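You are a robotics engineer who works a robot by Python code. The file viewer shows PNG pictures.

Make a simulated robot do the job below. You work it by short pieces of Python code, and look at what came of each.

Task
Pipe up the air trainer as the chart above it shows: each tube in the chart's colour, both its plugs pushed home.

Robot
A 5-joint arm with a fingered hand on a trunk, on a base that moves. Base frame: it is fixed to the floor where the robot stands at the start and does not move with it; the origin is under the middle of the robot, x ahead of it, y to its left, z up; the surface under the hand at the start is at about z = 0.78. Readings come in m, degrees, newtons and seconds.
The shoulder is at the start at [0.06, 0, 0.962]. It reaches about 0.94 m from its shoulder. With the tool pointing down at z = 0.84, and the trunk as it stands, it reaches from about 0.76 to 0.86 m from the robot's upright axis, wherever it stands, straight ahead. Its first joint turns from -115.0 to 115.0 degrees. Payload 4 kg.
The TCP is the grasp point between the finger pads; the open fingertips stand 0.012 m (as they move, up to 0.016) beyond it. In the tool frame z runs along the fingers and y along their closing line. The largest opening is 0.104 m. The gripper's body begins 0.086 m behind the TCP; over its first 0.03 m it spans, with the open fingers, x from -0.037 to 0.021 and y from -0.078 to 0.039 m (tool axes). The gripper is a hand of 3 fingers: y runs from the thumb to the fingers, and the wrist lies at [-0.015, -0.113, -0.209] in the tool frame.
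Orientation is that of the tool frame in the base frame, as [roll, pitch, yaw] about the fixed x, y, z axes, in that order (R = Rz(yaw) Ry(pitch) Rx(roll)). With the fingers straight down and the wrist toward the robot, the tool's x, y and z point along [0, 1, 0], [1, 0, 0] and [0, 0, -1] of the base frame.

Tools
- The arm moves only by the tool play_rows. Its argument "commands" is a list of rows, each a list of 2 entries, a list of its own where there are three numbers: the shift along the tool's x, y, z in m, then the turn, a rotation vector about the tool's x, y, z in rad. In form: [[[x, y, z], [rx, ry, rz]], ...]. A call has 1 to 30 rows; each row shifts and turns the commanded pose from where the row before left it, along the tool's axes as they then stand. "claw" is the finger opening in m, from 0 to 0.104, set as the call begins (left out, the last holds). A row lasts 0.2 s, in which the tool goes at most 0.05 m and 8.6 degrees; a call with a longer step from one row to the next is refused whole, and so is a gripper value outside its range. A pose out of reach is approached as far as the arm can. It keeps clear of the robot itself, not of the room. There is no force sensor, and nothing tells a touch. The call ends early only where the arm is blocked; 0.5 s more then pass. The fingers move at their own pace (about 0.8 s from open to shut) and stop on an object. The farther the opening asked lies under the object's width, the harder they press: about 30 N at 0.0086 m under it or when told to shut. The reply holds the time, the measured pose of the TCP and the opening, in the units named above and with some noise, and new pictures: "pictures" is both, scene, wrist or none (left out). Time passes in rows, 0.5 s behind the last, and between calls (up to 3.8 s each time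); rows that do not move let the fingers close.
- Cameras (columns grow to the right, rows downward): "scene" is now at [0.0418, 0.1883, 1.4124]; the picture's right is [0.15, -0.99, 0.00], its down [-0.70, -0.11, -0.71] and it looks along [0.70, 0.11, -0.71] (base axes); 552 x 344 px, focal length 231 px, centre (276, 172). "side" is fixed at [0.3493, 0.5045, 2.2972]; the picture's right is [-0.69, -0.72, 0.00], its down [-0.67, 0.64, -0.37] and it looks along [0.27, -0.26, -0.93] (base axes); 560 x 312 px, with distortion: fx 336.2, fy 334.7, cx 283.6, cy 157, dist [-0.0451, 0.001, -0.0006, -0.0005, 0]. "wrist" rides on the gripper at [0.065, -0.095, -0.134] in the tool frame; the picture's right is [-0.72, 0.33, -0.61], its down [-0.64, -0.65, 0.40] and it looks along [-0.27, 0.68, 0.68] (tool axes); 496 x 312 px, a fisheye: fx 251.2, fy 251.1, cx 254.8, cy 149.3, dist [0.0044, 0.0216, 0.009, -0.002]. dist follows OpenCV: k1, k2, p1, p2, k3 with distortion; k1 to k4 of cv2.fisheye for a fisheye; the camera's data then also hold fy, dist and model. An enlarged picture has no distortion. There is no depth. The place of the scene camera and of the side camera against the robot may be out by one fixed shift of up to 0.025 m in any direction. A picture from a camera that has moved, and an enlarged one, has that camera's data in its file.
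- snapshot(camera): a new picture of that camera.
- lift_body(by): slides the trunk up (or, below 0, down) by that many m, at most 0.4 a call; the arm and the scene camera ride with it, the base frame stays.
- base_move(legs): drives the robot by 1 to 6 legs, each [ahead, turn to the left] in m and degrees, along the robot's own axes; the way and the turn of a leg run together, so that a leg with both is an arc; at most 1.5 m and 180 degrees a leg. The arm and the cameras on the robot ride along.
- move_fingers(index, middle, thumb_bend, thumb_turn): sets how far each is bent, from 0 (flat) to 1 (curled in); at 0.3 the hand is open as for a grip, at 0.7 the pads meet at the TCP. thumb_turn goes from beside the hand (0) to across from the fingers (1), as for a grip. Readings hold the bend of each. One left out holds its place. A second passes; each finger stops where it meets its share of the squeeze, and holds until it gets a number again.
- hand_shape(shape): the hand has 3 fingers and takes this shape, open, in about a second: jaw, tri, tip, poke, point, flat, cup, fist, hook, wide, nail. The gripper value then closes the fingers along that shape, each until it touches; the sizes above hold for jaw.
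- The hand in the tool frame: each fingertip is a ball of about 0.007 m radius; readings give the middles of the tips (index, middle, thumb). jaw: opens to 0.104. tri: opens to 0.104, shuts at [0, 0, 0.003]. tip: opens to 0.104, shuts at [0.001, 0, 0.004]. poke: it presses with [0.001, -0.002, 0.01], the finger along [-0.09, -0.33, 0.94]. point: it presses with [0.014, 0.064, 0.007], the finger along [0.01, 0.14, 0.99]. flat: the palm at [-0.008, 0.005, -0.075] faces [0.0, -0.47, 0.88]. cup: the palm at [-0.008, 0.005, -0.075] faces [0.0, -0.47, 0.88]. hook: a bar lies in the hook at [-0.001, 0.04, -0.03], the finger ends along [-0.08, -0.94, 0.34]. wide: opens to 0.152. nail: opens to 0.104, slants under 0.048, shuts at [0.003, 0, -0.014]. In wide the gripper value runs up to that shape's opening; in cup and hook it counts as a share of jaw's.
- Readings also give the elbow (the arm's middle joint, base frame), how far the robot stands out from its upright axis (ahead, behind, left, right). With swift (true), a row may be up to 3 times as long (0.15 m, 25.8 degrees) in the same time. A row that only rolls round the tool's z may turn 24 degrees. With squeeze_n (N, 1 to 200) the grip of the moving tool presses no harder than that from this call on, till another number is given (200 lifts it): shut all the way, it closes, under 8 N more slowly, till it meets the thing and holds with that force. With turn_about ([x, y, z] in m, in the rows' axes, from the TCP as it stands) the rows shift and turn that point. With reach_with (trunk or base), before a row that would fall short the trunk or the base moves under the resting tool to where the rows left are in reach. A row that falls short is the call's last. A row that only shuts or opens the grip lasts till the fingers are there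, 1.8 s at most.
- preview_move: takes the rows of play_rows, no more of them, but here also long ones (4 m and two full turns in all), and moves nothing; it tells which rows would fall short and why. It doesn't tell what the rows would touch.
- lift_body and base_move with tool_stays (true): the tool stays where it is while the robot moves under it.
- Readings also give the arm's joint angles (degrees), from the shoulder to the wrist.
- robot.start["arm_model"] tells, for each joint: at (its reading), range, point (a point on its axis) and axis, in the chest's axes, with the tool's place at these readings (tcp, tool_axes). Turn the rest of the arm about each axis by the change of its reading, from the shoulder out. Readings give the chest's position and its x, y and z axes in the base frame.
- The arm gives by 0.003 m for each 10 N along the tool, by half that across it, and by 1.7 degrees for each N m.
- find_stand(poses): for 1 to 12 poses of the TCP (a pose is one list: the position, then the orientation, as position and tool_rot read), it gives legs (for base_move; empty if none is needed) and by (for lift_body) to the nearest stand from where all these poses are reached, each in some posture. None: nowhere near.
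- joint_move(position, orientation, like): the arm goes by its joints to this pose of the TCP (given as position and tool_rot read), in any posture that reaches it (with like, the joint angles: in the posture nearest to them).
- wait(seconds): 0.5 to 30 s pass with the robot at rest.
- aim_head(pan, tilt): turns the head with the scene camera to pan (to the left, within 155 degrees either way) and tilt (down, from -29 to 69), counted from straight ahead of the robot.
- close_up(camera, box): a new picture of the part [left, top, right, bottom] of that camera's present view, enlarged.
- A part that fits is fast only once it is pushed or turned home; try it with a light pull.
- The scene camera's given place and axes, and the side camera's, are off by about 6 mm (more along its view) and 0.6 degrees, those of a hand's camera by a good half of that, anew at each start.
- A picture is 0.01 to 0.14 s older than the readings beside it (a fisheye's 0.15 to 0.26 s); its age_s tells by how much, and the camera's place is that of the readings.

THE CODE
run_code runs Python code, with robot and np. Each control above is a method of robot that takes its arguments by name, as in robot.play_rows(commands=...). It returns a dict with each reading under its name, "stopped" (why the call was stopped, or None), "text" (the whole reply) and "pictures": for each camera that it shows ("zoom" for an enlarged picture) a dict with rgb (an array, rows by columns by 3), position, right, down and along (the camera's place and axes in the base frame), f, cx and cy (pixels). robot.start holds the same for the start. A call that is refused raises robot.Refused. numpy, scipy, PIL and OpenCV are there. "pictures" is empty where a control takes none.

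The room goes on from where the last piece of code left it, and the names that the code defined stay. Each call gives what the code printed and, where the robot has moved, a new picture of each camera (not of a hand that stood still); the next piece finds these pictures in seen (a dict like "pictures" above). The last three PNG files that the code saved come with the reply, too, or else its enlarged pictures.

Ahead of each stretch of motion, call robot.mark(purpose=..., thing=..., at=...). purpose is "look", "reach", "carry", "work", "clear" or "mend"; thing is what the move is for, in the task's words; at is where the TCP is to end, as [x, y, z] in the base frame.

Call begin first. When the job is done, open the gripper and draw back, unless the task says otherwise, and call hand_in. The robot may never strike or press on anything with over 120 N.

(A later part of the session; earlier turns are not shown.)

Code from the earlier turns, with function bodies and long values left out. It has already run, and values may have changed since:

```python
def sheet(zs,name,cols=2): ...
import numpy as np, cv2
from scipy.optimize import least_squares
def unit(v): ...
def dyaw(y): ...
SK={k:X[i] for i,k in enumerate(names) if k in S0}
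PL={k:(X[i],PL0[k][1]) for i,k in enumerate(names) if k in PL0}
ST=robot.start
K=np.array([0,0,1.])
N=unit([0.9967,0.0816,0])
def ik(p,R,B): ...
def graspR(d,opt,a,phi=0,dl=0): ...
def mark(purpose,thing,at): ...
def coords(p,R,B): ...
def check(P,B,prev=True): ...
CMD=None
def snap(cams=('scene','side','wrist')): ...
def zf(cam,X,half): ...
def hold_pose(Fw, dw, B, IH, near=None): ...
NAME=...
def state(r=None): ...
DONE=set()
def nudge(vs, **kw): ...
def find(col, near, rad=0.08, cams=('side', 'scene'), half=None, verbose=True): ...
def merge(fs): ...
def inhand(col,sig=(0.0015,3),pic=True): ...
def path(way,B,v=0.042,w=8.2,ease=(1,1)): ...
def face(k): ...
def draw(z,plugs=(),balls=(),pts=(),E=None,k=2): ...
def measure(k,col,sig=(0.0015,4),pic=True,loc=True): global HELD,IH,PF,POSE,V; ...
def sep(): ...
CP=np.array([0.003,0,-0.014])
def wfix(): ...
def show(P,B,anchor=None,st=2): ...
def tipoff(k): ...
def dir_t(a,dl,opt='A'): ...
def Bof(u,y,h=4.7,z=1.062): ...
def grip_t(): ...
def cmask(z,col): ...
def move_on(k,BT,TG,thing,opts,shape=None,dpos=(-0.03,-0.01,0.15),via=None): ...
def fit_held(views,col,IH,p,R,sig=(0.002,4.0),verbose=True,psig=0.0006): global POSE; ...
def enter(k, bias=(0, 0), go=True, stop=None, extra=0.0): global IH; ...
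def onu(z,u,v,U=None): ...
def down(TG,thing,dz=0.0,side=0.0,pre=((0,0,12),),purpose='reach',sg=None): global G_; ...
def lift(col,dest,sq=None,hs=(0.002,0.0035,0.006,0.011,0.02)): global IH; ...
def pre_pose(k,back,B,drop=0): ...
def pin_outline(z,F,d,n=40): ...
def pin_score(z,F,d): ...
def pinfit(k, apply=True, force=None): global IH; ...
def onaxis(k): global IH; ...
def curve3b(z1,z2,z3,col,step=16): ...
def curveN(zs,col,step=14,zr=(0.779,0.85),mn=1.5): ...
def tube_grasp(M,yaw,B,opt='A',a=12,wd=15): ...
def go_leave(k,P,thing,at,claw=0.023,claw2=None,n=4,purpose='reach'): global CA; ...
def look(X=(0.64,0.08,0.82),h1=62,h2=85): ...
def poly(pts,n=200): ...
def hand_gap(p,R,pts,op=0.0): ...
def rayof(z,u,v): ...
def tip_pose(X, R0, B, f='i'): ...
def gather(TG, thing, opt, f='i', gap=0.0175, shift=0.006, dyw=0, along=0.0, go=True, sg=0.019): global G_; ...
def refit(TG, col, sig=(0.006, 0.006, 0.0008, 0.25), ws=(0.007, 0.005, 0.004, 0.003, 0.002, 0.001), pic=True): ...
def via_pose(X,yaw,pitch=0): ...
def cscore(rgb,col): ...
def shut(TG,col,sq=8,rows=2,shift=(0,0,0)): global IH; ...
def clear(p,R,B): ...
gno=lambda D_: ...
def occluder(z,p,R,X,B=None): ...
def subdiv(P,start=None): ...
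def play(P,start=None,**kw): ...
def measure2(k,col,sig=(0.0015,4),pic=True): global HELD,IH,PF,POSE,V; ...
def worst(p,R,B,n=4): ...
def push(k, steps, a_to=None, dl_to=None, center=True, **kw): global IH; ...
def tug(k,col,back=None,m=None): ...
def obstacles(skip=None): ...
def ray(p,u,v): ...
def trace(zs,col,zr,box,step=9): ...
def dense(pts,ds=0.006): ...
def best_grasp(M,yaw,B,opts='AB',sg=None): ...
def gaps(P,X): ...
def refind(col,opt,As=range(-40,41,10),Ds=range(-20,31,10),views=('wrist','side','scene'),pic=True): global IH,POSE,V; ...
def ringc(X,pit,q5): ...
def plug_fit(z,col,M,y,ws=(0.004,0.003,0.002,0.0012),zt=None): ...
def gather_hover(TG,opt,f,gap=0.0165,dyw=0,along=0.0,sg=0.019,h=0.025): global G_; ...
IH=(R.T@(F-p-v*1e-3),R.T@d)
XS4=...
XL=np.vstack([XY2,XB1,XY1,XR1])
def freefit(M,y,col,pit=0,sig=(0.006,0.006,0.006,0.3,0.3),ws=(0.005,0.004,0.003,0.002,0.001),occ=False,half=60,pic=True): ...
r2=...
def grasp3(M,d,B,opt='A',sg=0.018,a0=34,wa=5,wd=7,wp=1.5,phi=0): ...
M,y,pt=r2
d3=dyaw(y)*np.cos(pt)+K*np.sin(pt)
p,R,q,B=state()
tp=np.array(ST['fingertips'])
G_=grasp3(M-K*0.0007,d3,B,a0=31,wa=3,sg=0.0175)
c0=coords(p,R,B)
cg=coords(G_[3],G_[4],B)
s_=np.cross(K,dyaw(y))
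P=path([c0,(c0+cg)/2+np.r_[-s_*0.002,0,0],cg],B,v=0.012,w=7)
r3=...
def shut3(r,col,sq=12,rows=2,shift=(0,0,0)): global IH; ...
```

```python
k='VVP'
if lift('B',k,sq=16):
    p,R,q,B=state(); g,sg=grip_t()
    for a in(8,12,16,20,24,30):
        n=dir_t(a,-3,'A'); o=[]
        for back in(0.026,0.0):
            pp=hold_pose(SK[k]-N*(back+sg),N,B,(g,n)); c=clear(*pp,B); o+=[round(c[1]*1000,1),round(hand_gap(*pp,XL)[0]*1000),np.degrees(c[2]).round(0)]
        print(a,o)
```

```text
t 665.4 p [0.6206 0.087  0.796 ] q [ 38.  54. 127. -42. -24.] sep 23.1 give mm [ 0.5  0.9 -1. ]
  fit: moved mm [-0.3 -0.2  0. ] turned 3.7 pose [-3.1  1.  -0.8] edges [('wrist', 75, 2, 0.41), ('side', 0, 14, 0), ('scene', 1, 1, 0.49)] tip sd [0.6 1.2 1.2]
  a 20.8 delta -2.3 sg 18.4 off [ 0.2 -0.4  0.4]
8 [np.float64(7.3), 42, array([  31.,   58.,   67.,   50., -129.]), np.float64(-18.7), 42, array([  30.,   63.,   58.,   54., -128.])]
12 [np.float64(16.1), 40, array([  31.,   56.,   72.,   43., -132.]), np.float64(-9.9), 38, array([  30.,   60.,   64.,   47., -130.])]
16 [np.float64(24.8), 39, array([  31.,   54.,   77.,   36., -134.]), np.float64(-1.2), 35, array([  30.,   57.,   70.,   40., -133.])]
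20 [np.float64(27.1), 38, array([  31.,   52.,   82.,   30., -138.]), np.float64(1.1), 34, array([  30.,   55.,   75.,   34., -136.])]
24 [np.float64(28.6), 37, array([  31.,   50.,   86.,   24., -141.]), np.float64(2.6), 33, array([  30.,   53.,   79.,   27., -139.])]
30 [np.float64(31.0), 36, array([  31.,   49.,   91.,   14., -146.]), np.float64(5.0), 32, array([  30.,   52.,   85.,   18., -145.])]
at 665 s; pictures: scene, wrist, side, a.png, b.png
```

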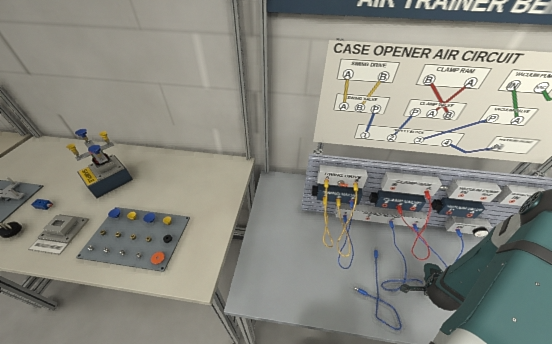

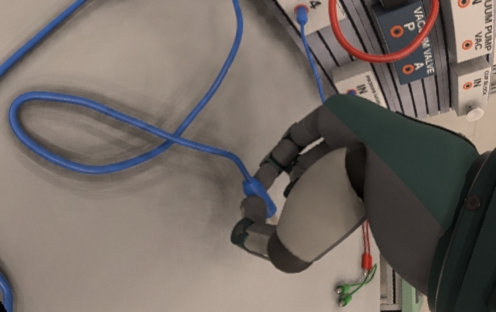

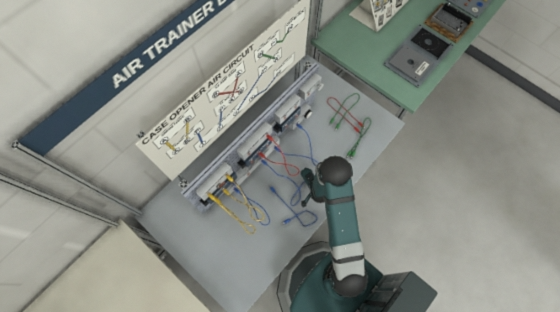

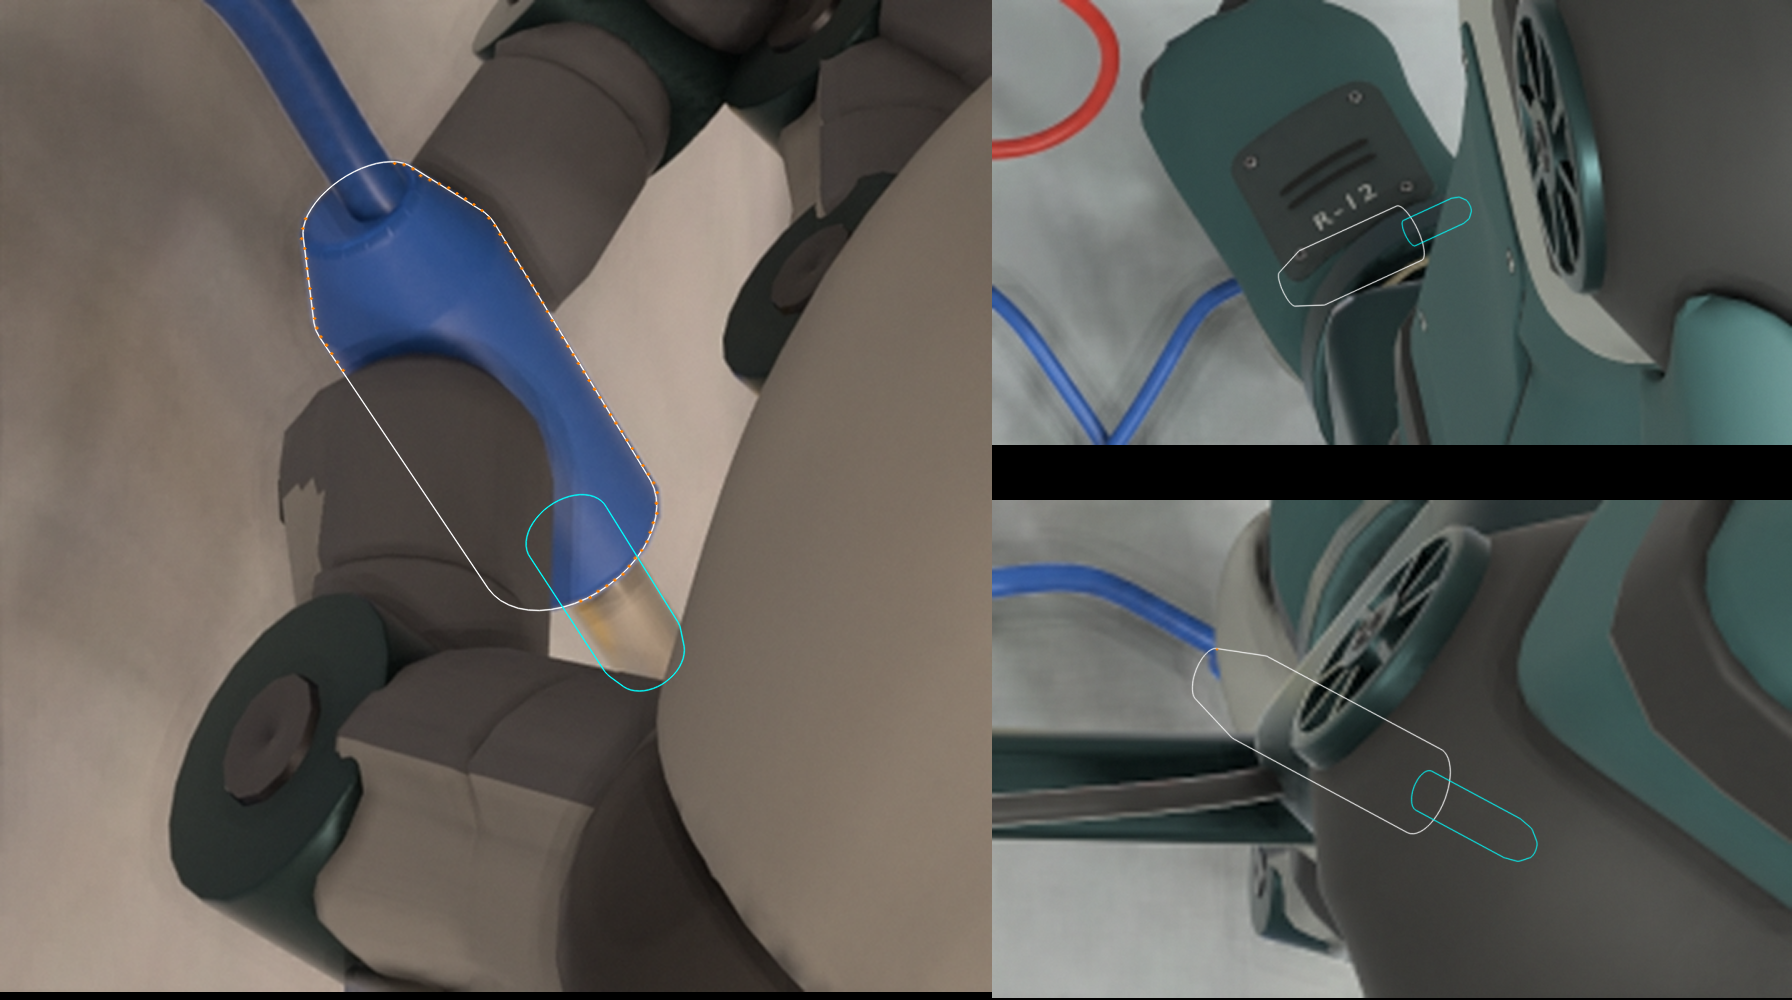

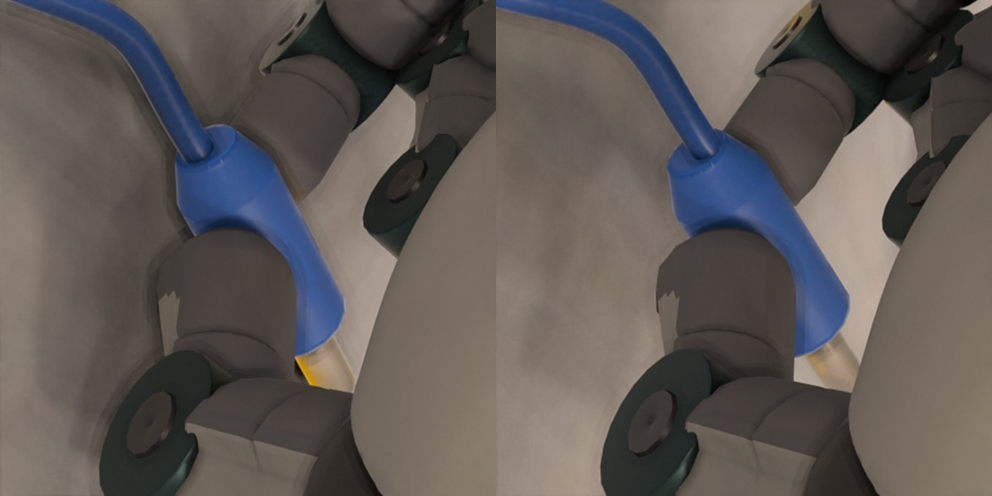

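```python
p,R,q,B=state(); c0=coords(p,R,B); cp=pre_pose(k,0.028,B,drop=0)
way=[c0,via_pose([0.635,0.04,0.85],-80,0),via_pose([0.70,0.012,0.905],-35,3),cp]
print([np.r_[w[:3].round(3),np.degrees(w[3:]).round(0)] for w in way])
P=path(way,B); ok=check(P,B); print(gaps(P,XL)); print(gaps(P,XS4)); show(P,B,anchor=SK['S3']-N*0.03)
```

```text
[array([  0.617,   0.088,   0.795, 139.   , -24.   ]), array([  0.634,   0.032,   0.838, 159.   , -59.   ]), array([   0.704,    0.003,    0.895,  162.   , -102.   ]), array([   0.809,    0.013,    0.925,  159.   , -140.   ])]
rows 18 min table 0.026 panel 0.030 far 0.000 qmin [  31.   46.   87.  -37. -140.] qmax [ 40.  52. 126.  23. -27.]
every row is in reach
[11, 14, 18, 23, 28, 30, 34, 38, 42, 45, 48, 50, 50, 47, 44, 42, 39, 37]
[49, 42, 37, 35, 35, 37, 41, 46, 52, 58, 63, 67, 69, 71, 72, 71, 69, 69]
[0.618 0.082 0.799] [ 39.  52. 126. -37. -27.] [0.026 0.106] head -106 pitch -4 len 0.204 dir -154/-8
[0.622 0.058 0.814] [ 40.  49. 119. -17. -39.] [0.034 0.099] head -97 pitch -2 len 0.211 dir -147/-3
[0.631 0.037 0.832] [ 40.  48. 112.  -2. -54.] [0.046 0.093] head -84 pitch -1 len 0.217 dir -142/1
[0.645 0.021 0.852] [ 40.  47. 108.   5. -69.] [0.062 0.089] head -70 pitch 1 len 0.221 dir -137/6
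[0.668 0.009 0.873] [ 39.  46. 104.  11. -84.] [0.079 0.083] head -55 pitch 2 len 0.220 dir -131/11
[0.696 0.003 0.89 ] [ 37.  46. 100.  16. -98.] [0.094 0.078] head -39 pitch 3 len 0.216 dir -125/16
[0.727 0.003 0.904] [  35.   47.   96.   19. -112.] [0.105 0.072] head -24 pitch 3 len 0.210 dir -118/21
[0.765 0.006 0.916] [  34.   48.   92.   21. -126.] [0.114 0.052] head -9 pitch 3 len 0.203 dir -108/25
[0.801 0.011 0.924] [  32.   49.   88.   22. -138.] [0.118 0.036] head 4 pitch 2 len 0.198 dir -97/28
[0.809 0.013 0.925] [  31.   50.   87.   23. -140.] [0.119 0.03 ] head 7 pitch 2 len 0.197 dir -95/29
at 665 s; pictures: scene, wrist, side
```

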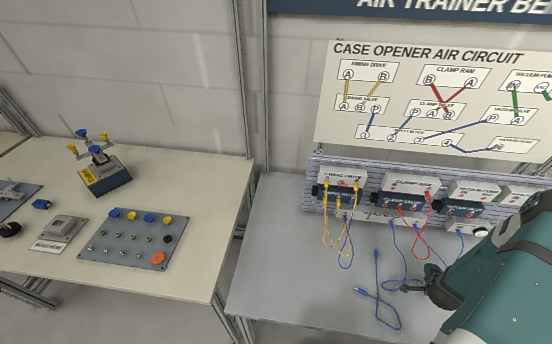

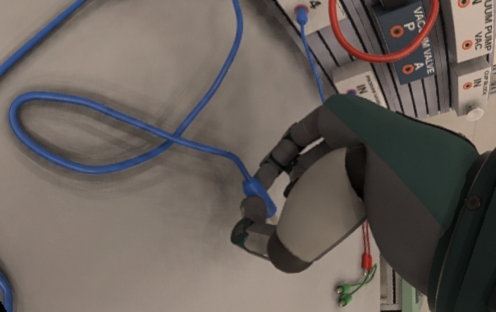

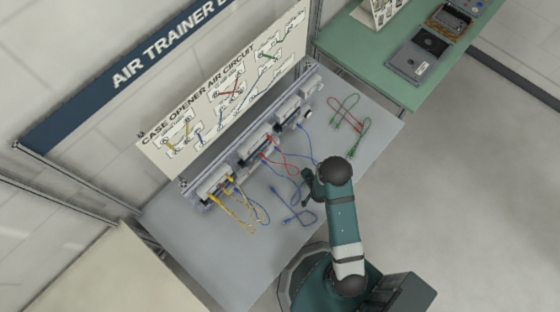

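```python
if ok:
    mark('carry','plug to socket '+NAME[k],P[-1][0]); play(P,start=CMD); wfix()
    if sep()>17: measure(k,'B',sig=(0.002,8))
    else: print('LOST')
```

```text
t 669.5 p [0.809  0.0155 0.9248] q [  31.   50.   87.   22. -140.] sep 21.8 give mm [ 0.5  2.5 -0.4]
  localize [('CVP', 0.7), ('VVA', 0.7), ('S2', 0.7)] shift mm [ 0.6 -2.6  1.3] deg [ 0.06 -0.02 -0.16] res [ 0.2  0.1 -0.1 -0.  -0.1  0.2]
  fit: moved mm [0.6 0.8 1.3] turned 1.2 pose [ 0.2  0.3 -0.1] edges [('wrist', 73, 3, 0.58), ('side', 0, 0, 0), ('scene', 22, 4, 0.49)] tip sd [0.4 0.4 0.6]
  a 20.7 delta -3.5 sg 18.8 off [0.5 0.6 1.5]
  tip off [-12.1   0.5   1.2] face off [-27.1   0.1   0.3] dir deg [1.8 3.4]
at 669 s; pictures: scene, wrist, side, a.png
```

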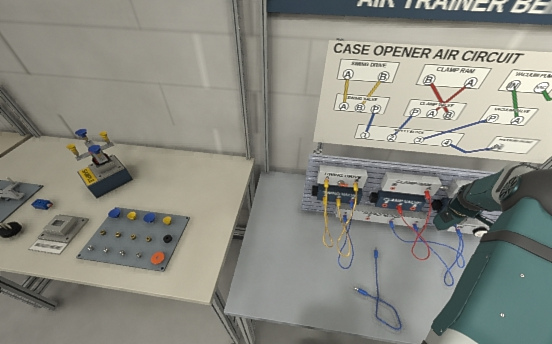

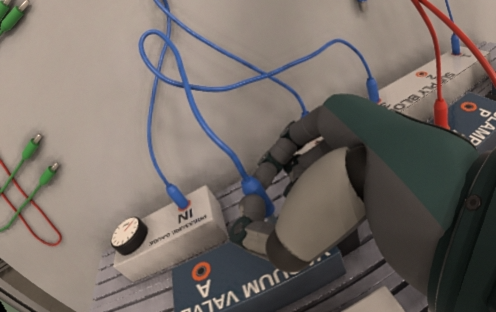

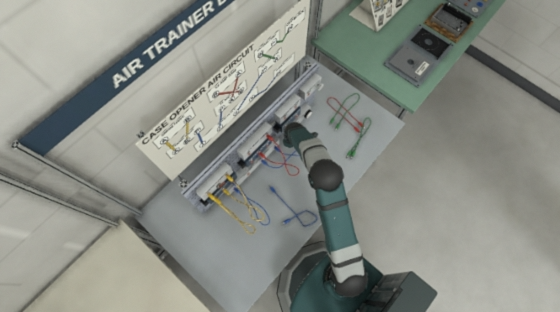

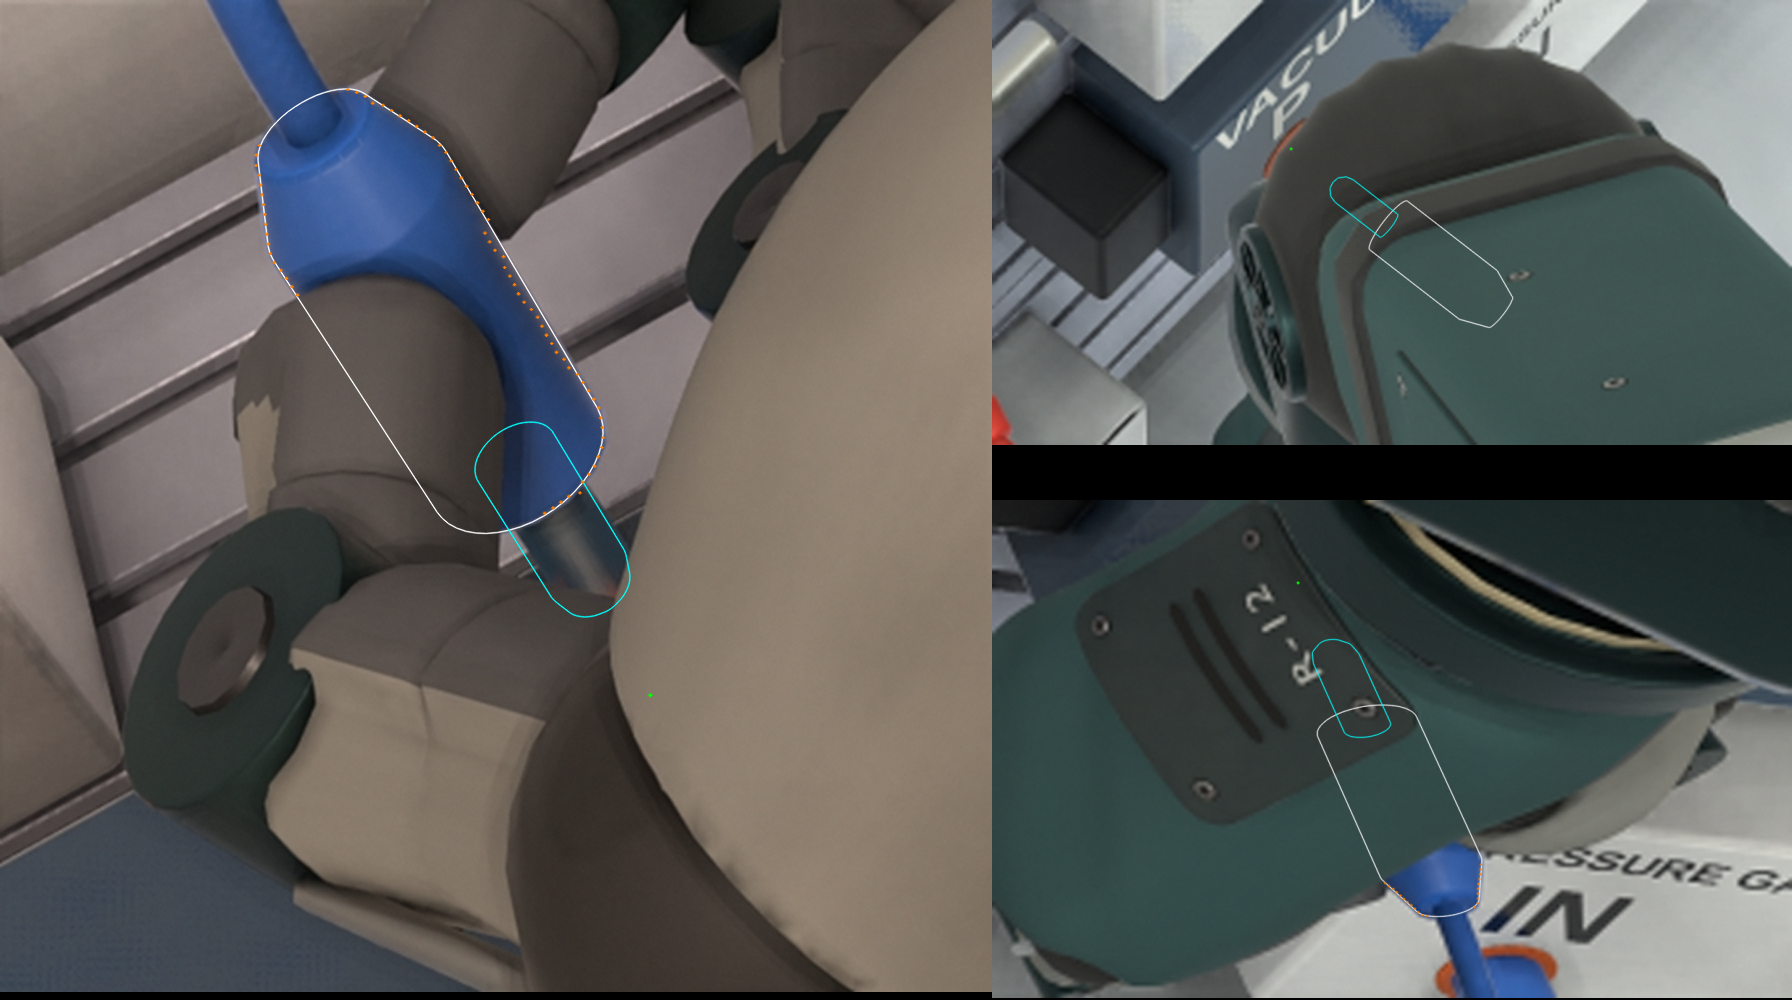

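```python
enter(k); onaxis(k); print(face(k).round(1),tipoff(k).round(1))
nudge([[2.5,0,0]]*3); wfix(); measure(k,'B',sig=(0.0015,3))
```

```text
rows 7 min table 0.119 panel 0.013 far 0.000 qmin [  30.   51.   82.   25. -141.] qmax [  31.   52.   84.   27. -140.]
every row is in reach
  t 671.0 p [0.826  0.0164 0.9252] q [  30.   52.   82.   26. -140.] sep 21.8 give mm [-0.7  1.2 -1.3]
[-10.6   0.5  -0.6] [ 4.4  0.  -0. ]
  t 672.2 p [0.831  0.0173 0.9253] q [  30.   53.   80.   27. -140.] sep 22.2 give mm [-3.1  1.6 -1.2]
  localize [('CVP', 0.7), ('VVA', 0.7), ('S2', 0.7)] shift mm [ 0.4 -1.1  0.6] deg [0.01 0.02 0.01] res [-0.2  0.2 -0.   0.1  0.2 -0.2]
  fit: moved mm [ 1.  -0.  -0.5] turned 2.5 pose [0.3 0.2 0.1] edges [('wrist', 70, 6, 0.46), ('side', 0, 0, 0), ('scene', 25, 6, 0.44)] tip sd [0.4 0.4 0.6]
  a 24.0 delta -4.1 sg 18.3 off [0.3 0.7 0.7]
  tip off [ 9.1  0.3 -0.2] face off [-5.9  0.4 -0.3] dir deg [-0.4  0.3]
at 672 s; pictures: scene, wrist, side, a.png
```

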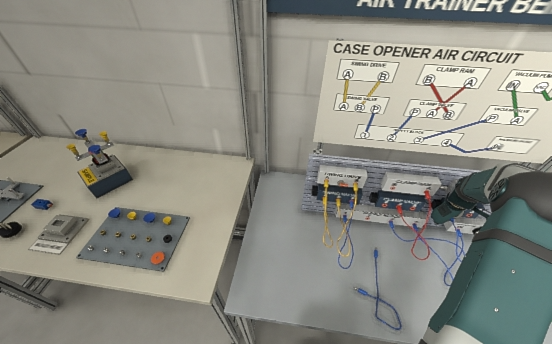

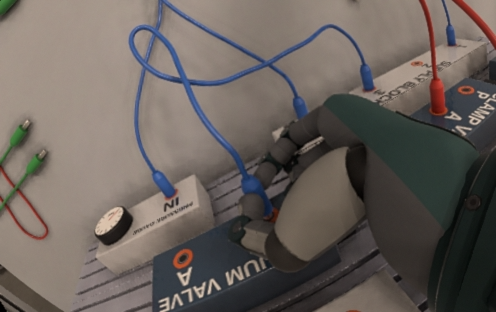

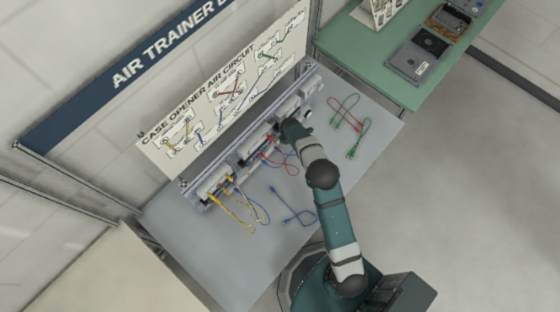

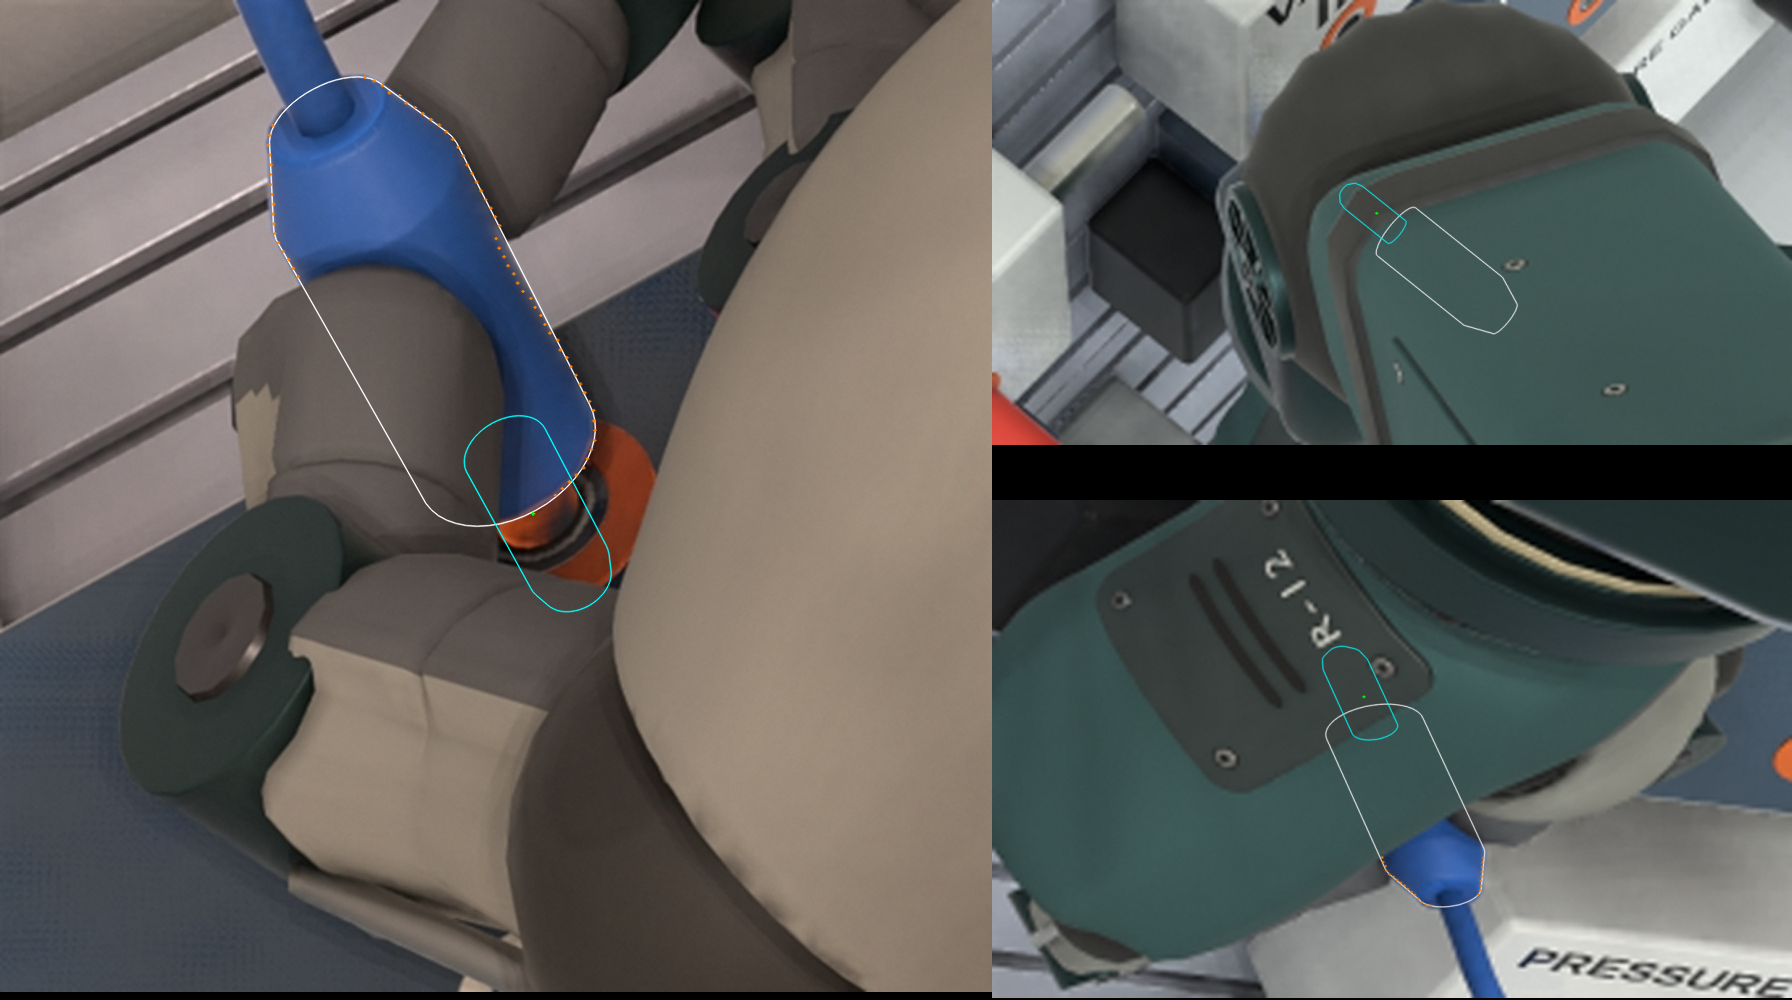

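```python
push(k,[1.5,3.2,3.3,3.3],a_to=27,claw=0.0,squeeze_n=27); wfix(); measure(k,'B',sig=(0.002,3))
```

```text
t 673.4 p [0.8393 0.018  0.925 ] q [  30.   53.   81.   24. -142.] sep 20.8 give mm [-6.7  1.9 -2.4]
  localize [('CVP', 0.7), ('VVP', 2.0), ('VVA', 0.7), ('S2', 0.7)] shift mm [ 0.5 -1.2  1. ] deg [ 0.07  0.   -0.11] res [-0.   0.2  0.  -0.2 -0.1  0.1  0.2  0. ]
  fit: moved mm [ 1.3  0.5 -1. ] turned 1.3 pose [0.1 0.1 0. ] edges [('wrist', 66, 7, 0.27), ('side', 0, 0, 0), ('scene', 21, 7, 0.41)] tip sd [0.4 0.3 0.5]
  a 27.1 delta -4.9 sg 17.0 off [0.2 0.3 0.4]
  tip off [15.2  0.2 -0.5] face off [ 0.2  0.5 -0.7] dir deg [-0.9  0.7]
at 674 s; pictures: scene, wrist, side, a.png
```

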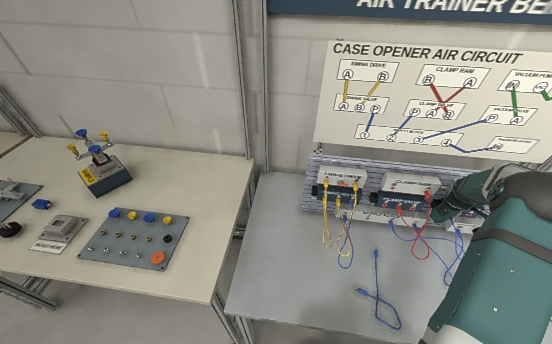

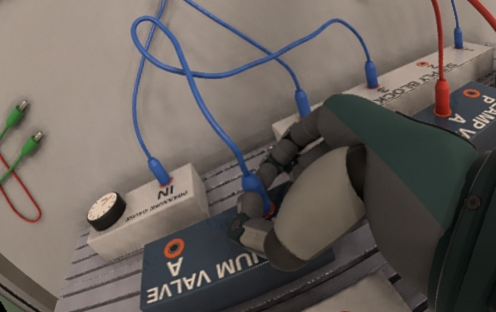

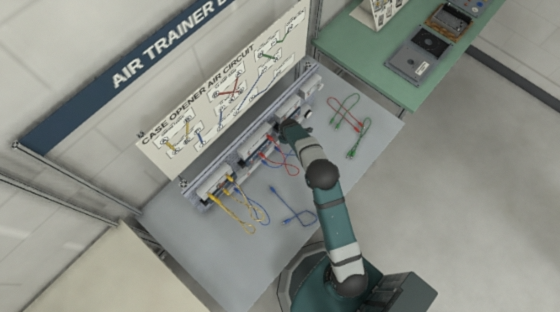

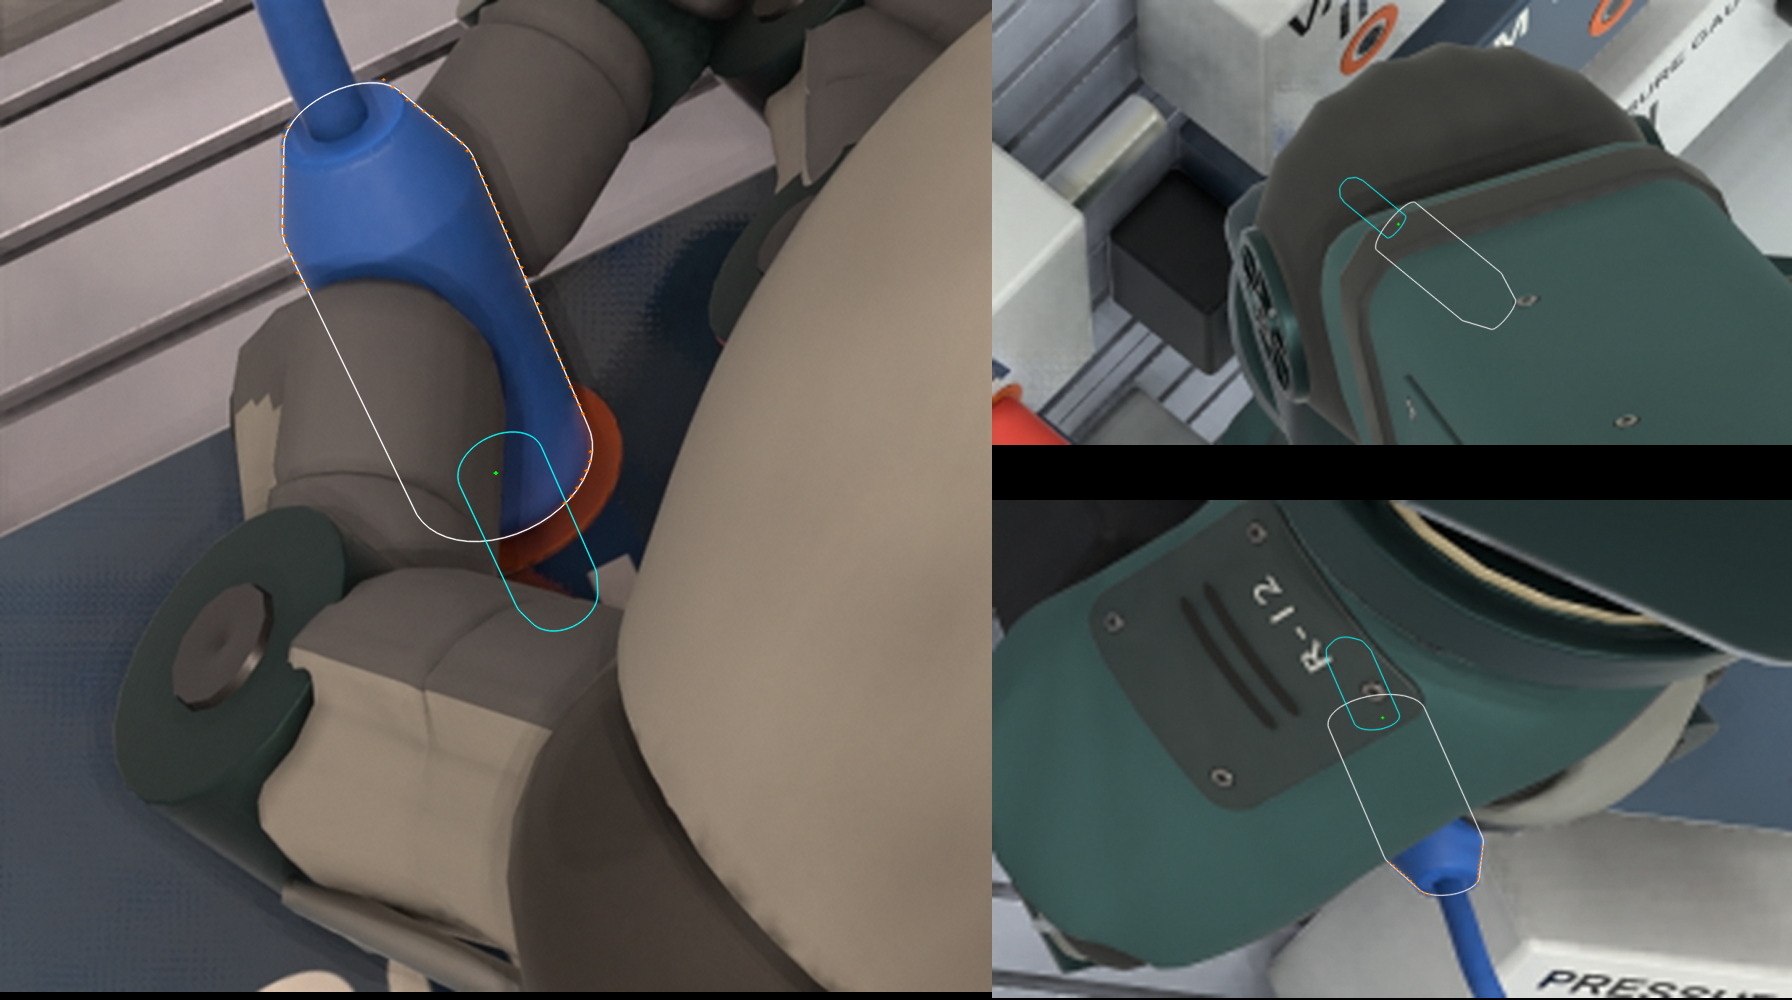

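```python
tug(k,'B',back=12.5,m=measure)
snap(); print(len(DONE))
fa=find('B',np.array([0.70,0.255,0.788]),rad=0.04); fb=find('B',np.array([0.555,0.31,0.788]),rad=0.05)
X=np.array((0.58,0.25,0.80)); sheet([draw(zf('side',X,62),k=2)],'b.png',1); sheet([draw(zf('scene',X,85),k=2)],'c.png',1)
```

```text
t 674.6 p [0.8375 0.0156 0.9264] q [  30.   52.   83.   23. -143.] sep 23.0 give mm [ 3.9 -0.3 -1. ]
  localize [('CVP', 0.7), ('VVP', 2.0), ('VVA', 0.7), ('S2', 0.7)] shift mm [-0.3 -0.9  0.5] deg [0.04 0.05 0.02] res [-0.1  0.4  0.  -0.  -0.1  0.1  0.2 -0.5]
  fit: moved mm [-2.3 -0.   0.6] turned 3.0 pose [0.2 0.1 0.1] edges [('wrist', 67, 4, 0.33), ('side', 0, 0, 0), ('scene', 18, 2, 0.39)] tip sd [0.4 0.3 0.5]
  a 25.7 delta -2.2 sg 17.1 off [0.1 0.  0.1]
  tip off [14.7  0.5 -0.1] face off [-0.2 -0.   0. ] dir deg [ 2.1 -0.3]
  holds VVP
12
  found B side [0.7053 0.2437 0.788 ] yaw -5.2 good edges 102
  found B scene [0.7053 0.2431 0.788 ] yaw -5.2 good edges 111
  found B side [0.5559 0.2979 0.788 ] yaw 74.6 good edges 99
  found B scene [0.556  0.2974 0.788 ] yaw 74.3 good edges 98
at 675 s; pictures: scene, wrist, side, b.png, c.png
```

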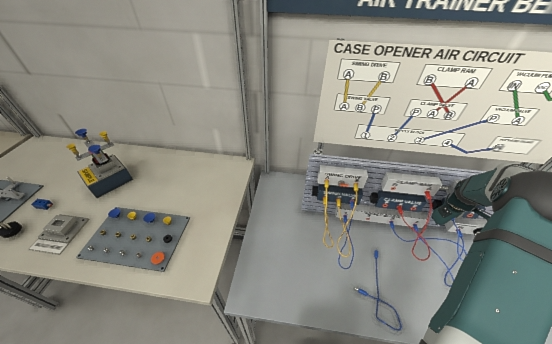

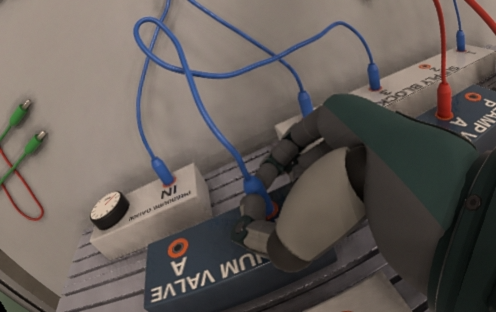

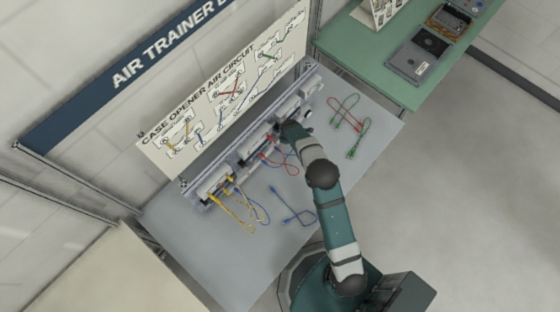

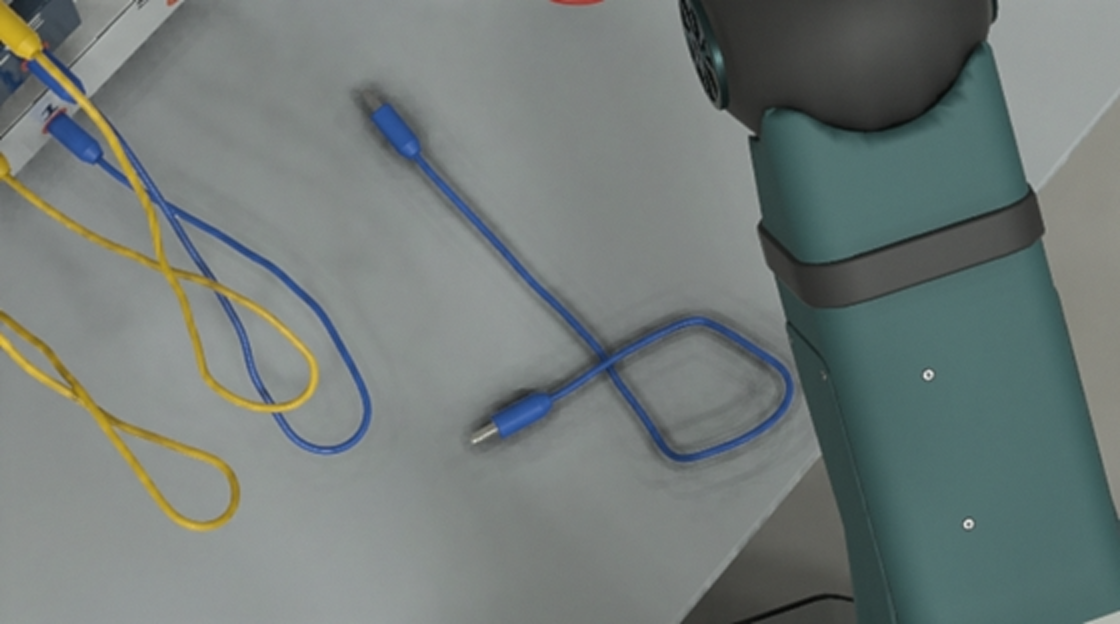

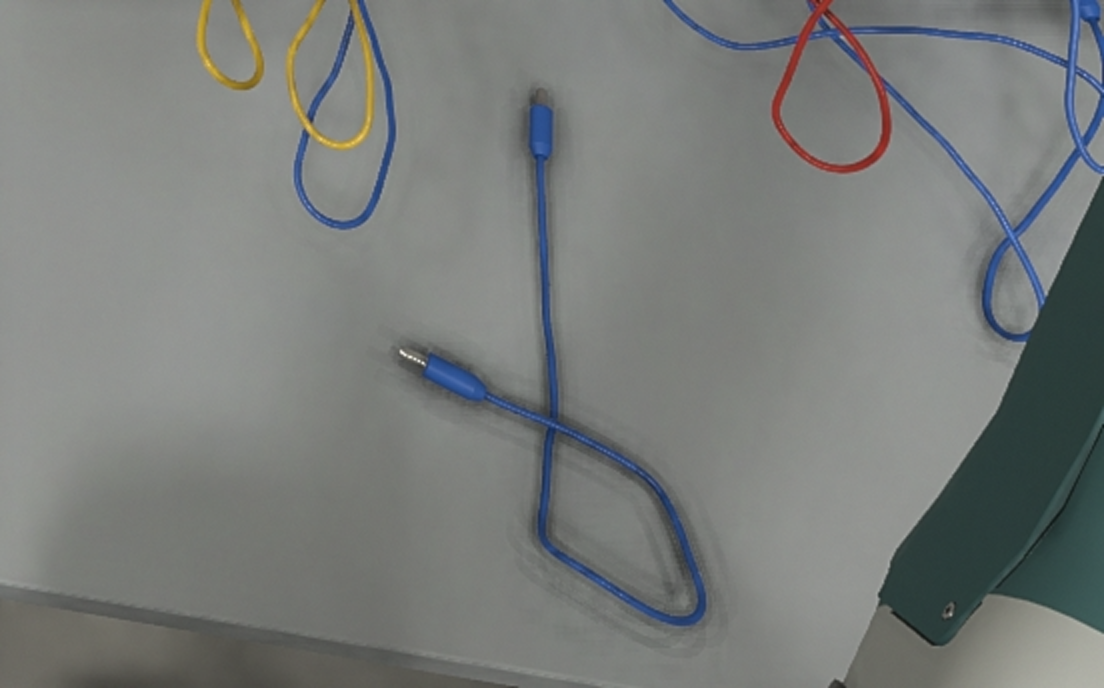

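```python
PL['B3a']=merge(fa); PL['B3b']=merge(fb)
g0=np.array([0.0035,-0.0015,-0.0146])
def sock_test(k,B,opt,a,dl=0,done=(),X=None):
    global DONE
    D0=set(DONE); DONE|=set(done); n=dir_t(a,dl,opt); o=[]
    for back in(0.0,0.028):
        pp=hold_pose(SK[k]-N*(back+0.018),N,B,(g0,n))
        if pp is None: DONE=D0; return None
        c=clear(*pp,B); h=hand_gap(*pp,XL if X is None else X); o.append((round(c[1]*1000),round(h[0]*1000),h[1]))
        if back==0: qq=np.degrees(c[2]).round(0); far=c[3]
    DONE=D0; return o,qq,round(far,3)
for Bt in (state()[3],Bof(0.23,0.15,z=1.182),Bof(0.23,0.0,z=1.182),Bof(0.23,-0.1,z=1.182)):
    print('stand',Bt.round(3))
    for nm in('B3a','B3b'):
        for opt in 'AB':
            g=best_grasp(*PL[nm],Bt,opt,0.018)
            if g[0]<40: print('   ',nm,opt,round(g[0],1),g[2].round(0),np.degrees(g[5]).round(0),round(hand_gap(g[3],g[4],XL)[0]*1000))
    for k_,opt,dn in(('S2','A',()),('S2','B',()),('CVP','A',('S2',)),('S2','A',('CVP',)),('S2','B',('CVP',))):
        print('   ',k_,opt,dn,sock_test(k_,Bt,opt,28,done=dn),sock_test(k_,Bt,opt,36,done=dn))
```

```text
stand [0.184 0.337 1.182 0.075]
    B3a B 28.1 [46.  3. 34.] [ 20.  69. 125. -68.  63.] 41
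    B3b A 30.6 [25.  3. 35.] [ 13.  64. 101.  62. 144.] 41
    B3b B 27.2 [ 33.  -3. -33.] [ 19.  75. 144. -89.  45.] 94
    S2 A () ([(2, 9, 12), (16, 9, 11)], array([   7.,   54.,  100.,    4., -116.]), 0) ([(5, 10, 12), (16, 11, 10)], array([   7.,   54.,  105.,   -7., -122.]), 0)
    S2 B () ([(-1, 38, 12), (23, 45, 11)], array([ 13.,  54., 105.,  -1.,  93.]), 0) ([(14, 47, 12), (26, 53, 5)], array([ 13.,  54., 109., -11.,  98.]), 0)
    CVP A ('S2',) ([(2, 32, 1), (28, 32, 1)], array([  11.,   42.,  103.,   13., -120.]), 0) ([(5, 33, 1), (29, 33, 1)], array([  11.,   41.,  108.,    2., -126.]), 0)
    S2 A ('CVP',) ([(2, 9, 12), (16, 9, 11)], array([   7.,   54.,  100.,    4., -116.]), 0) ([(5, 10, 12), (16, 11, 10)], array([   7.,   54.,  105.,   -7., -122.]), 0)
    S2 B ('CVP',) ([(-3, 38, 12), (23, 45, 11)], array([ 13.,  54., 105.,  -1.,  93.]), 0) ([(11, 47, 12), (26, 53, 5)], array([ 13.,  54., 109., -11.,  98.]), 0)
stand [0.218 0.15  1.182 0.082]
    B3a A 18.5 [ 45.  -3. -27.] [ -9.  64. 130. -68. -61.] 35
    B3b B 3.1 [35. -0. -1.] [-16.  75. 145. -89.  49.] 85
    S2 A () ([(2, 17, 11), (20, 13, 11)], array([-12.,  52., 103.,   2., -95.]), 0) ([(5, 19, 11), (23, 16, 3)], array([ -12.,   52.,  108.,   -9., -100.]), 0)
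    S2 B () ([(-1, 29, 12), (27, 39, 12)], array([ -7.,  52., 111.,  -5., 115.]), 0) ([(14, 37, 12), (31, 44, 12)], array([ -7.,  53., 114., -15., 122.]), 0)
    CVP A ('S2',) ([(2, 27, 5), (24, 27, 5)], array([ -8.,  39., 108.,  11., -99.]), 0) ([(5, 28, 5), (25, 28, 5)], array([  -8.,   38.,  113.,    1., -104.]), 0)
    S2 A ('CVP',) ([(2, 17, 11), (20, 13, 11)], array([-12.,  52., 103.,   2., -95.]), 0) ([(5, 19, 11), (23, 16, 3)], array([ -12.,   52.,  108.,   -9., -100.]), 0)
    S2 B ('CVP',) ([(-1, 29, 12), (24, 39, 12)], array([ -7.,  52., 111.,  -5., 115.]), 0) ([(13, 37, 12), (31, 44, 12)], array([ -7.,  53., 114., -15., 122.]), 0)
stand [0.231 0.    1.182 0.082]
    B3a A 4.2 [ 40.  -1. -12.] [-27.  62. 124. -57. -55.] 37
    B3b B 6.9 [42.  2. 16.] [-38.  70. 135. -78.  57.] 75
    S2 A () ([(2, 21, 11), (19, 15, 3)], array([-26.,  56.,  94.,   5., -80.]), 0) ([(5, 21, 3), (21, 15, 3)], array([-26.,  55.,  99.,  -6., -84.]), 0)
    S2 B () ([(-1, 23, 12), (22, 33, 12)], array([-23.,  55., 103.,  -2., 132.]), 0) ([(11, 28, 14), (25, 31, 13)], array([-23.,  56., 107., -13., 140.]), 0)
    CVP A ('S2',) ([(2, 23, 5), (20, 23, 5)], array([-23.,  43., 100.,  13., -83.]), 0) ([(5, 22, 5), (19, 23, 5)], array([-23.,  41., 106.,   2., -87.]), 0)
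    S2 A ('CVP',) ([(2, 21, 11), (19, 15, 3)], array([-26.,  56.,  94.,   5., -80.]), 0) ([(5, 21, 3), (21, 15, 3)], array([-26.,  55.,  99.,  -6., -84.]), 0)
    S2 B ('CVP',) ([(-1, 23, 12), (22, 33, 12)], array([-23.,  55., 103.,  -2., 132.]), 0) ([(11, 28, 14), (25, 31, 13)], array([-23.,  56., 107., -13., 140.]), 0)
stand [ 0.239 -0.1    1.182  0.082]
    B3a A 0.8 [37. -1. -5.] [-36.  62. 115. -46. -51.] 21
    B3b B 15.0 [44.  2. 24.] [-48.  68. 125. -66.  60.] 70
    S2 A () ([(2, 21, 3), (19, 16, 3)], array([-34.,  61.,  83.,   9., -71.]), 0) ([(5, 22, 16), (21, 16, 3)], array([-34.,  60.,  89.,  -3., -75.]), 0)
    S2 B () ([(-1, 20, 12), (18, 23, 14)], array([-32.,  59.,  94.,   1., 142.]), 0) ([(8, 13, 14), (24, 17, 14)], array([-32.,  60.,  98., -11., 151.]), 0)
    CVP A ('S2',) ([(2, 21, 5), (17, 21, 5)], array([-31.,  47.,  91.,  16., -74.]), 0) ([(5, 19, 5), (15, 19, 5)], array([-31.,  45.,  98.,   4., -78.]), 0)
    S2 A ('CVP',) ([(2, 21, 3), (18, 16, 3)], array([-34.,  61.,  83.,   9., -71.]), 0) ([(5, 22, 16), (21, 16, 3)], array([-34.,  60.,  89.,  -3., -75.]), 0)
    S2 B ('CVP',) ([(-1, 20, 12), (18, 23, 14)], array([-32.,  59.,  94.,   1., 142.]), 0) ([(8, 13, 14), (24, 17, 14)], array([-32.,  60.,  98., -11., 151.]), 0)
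at 675 s; pictures: none, as the robot has not moved
```

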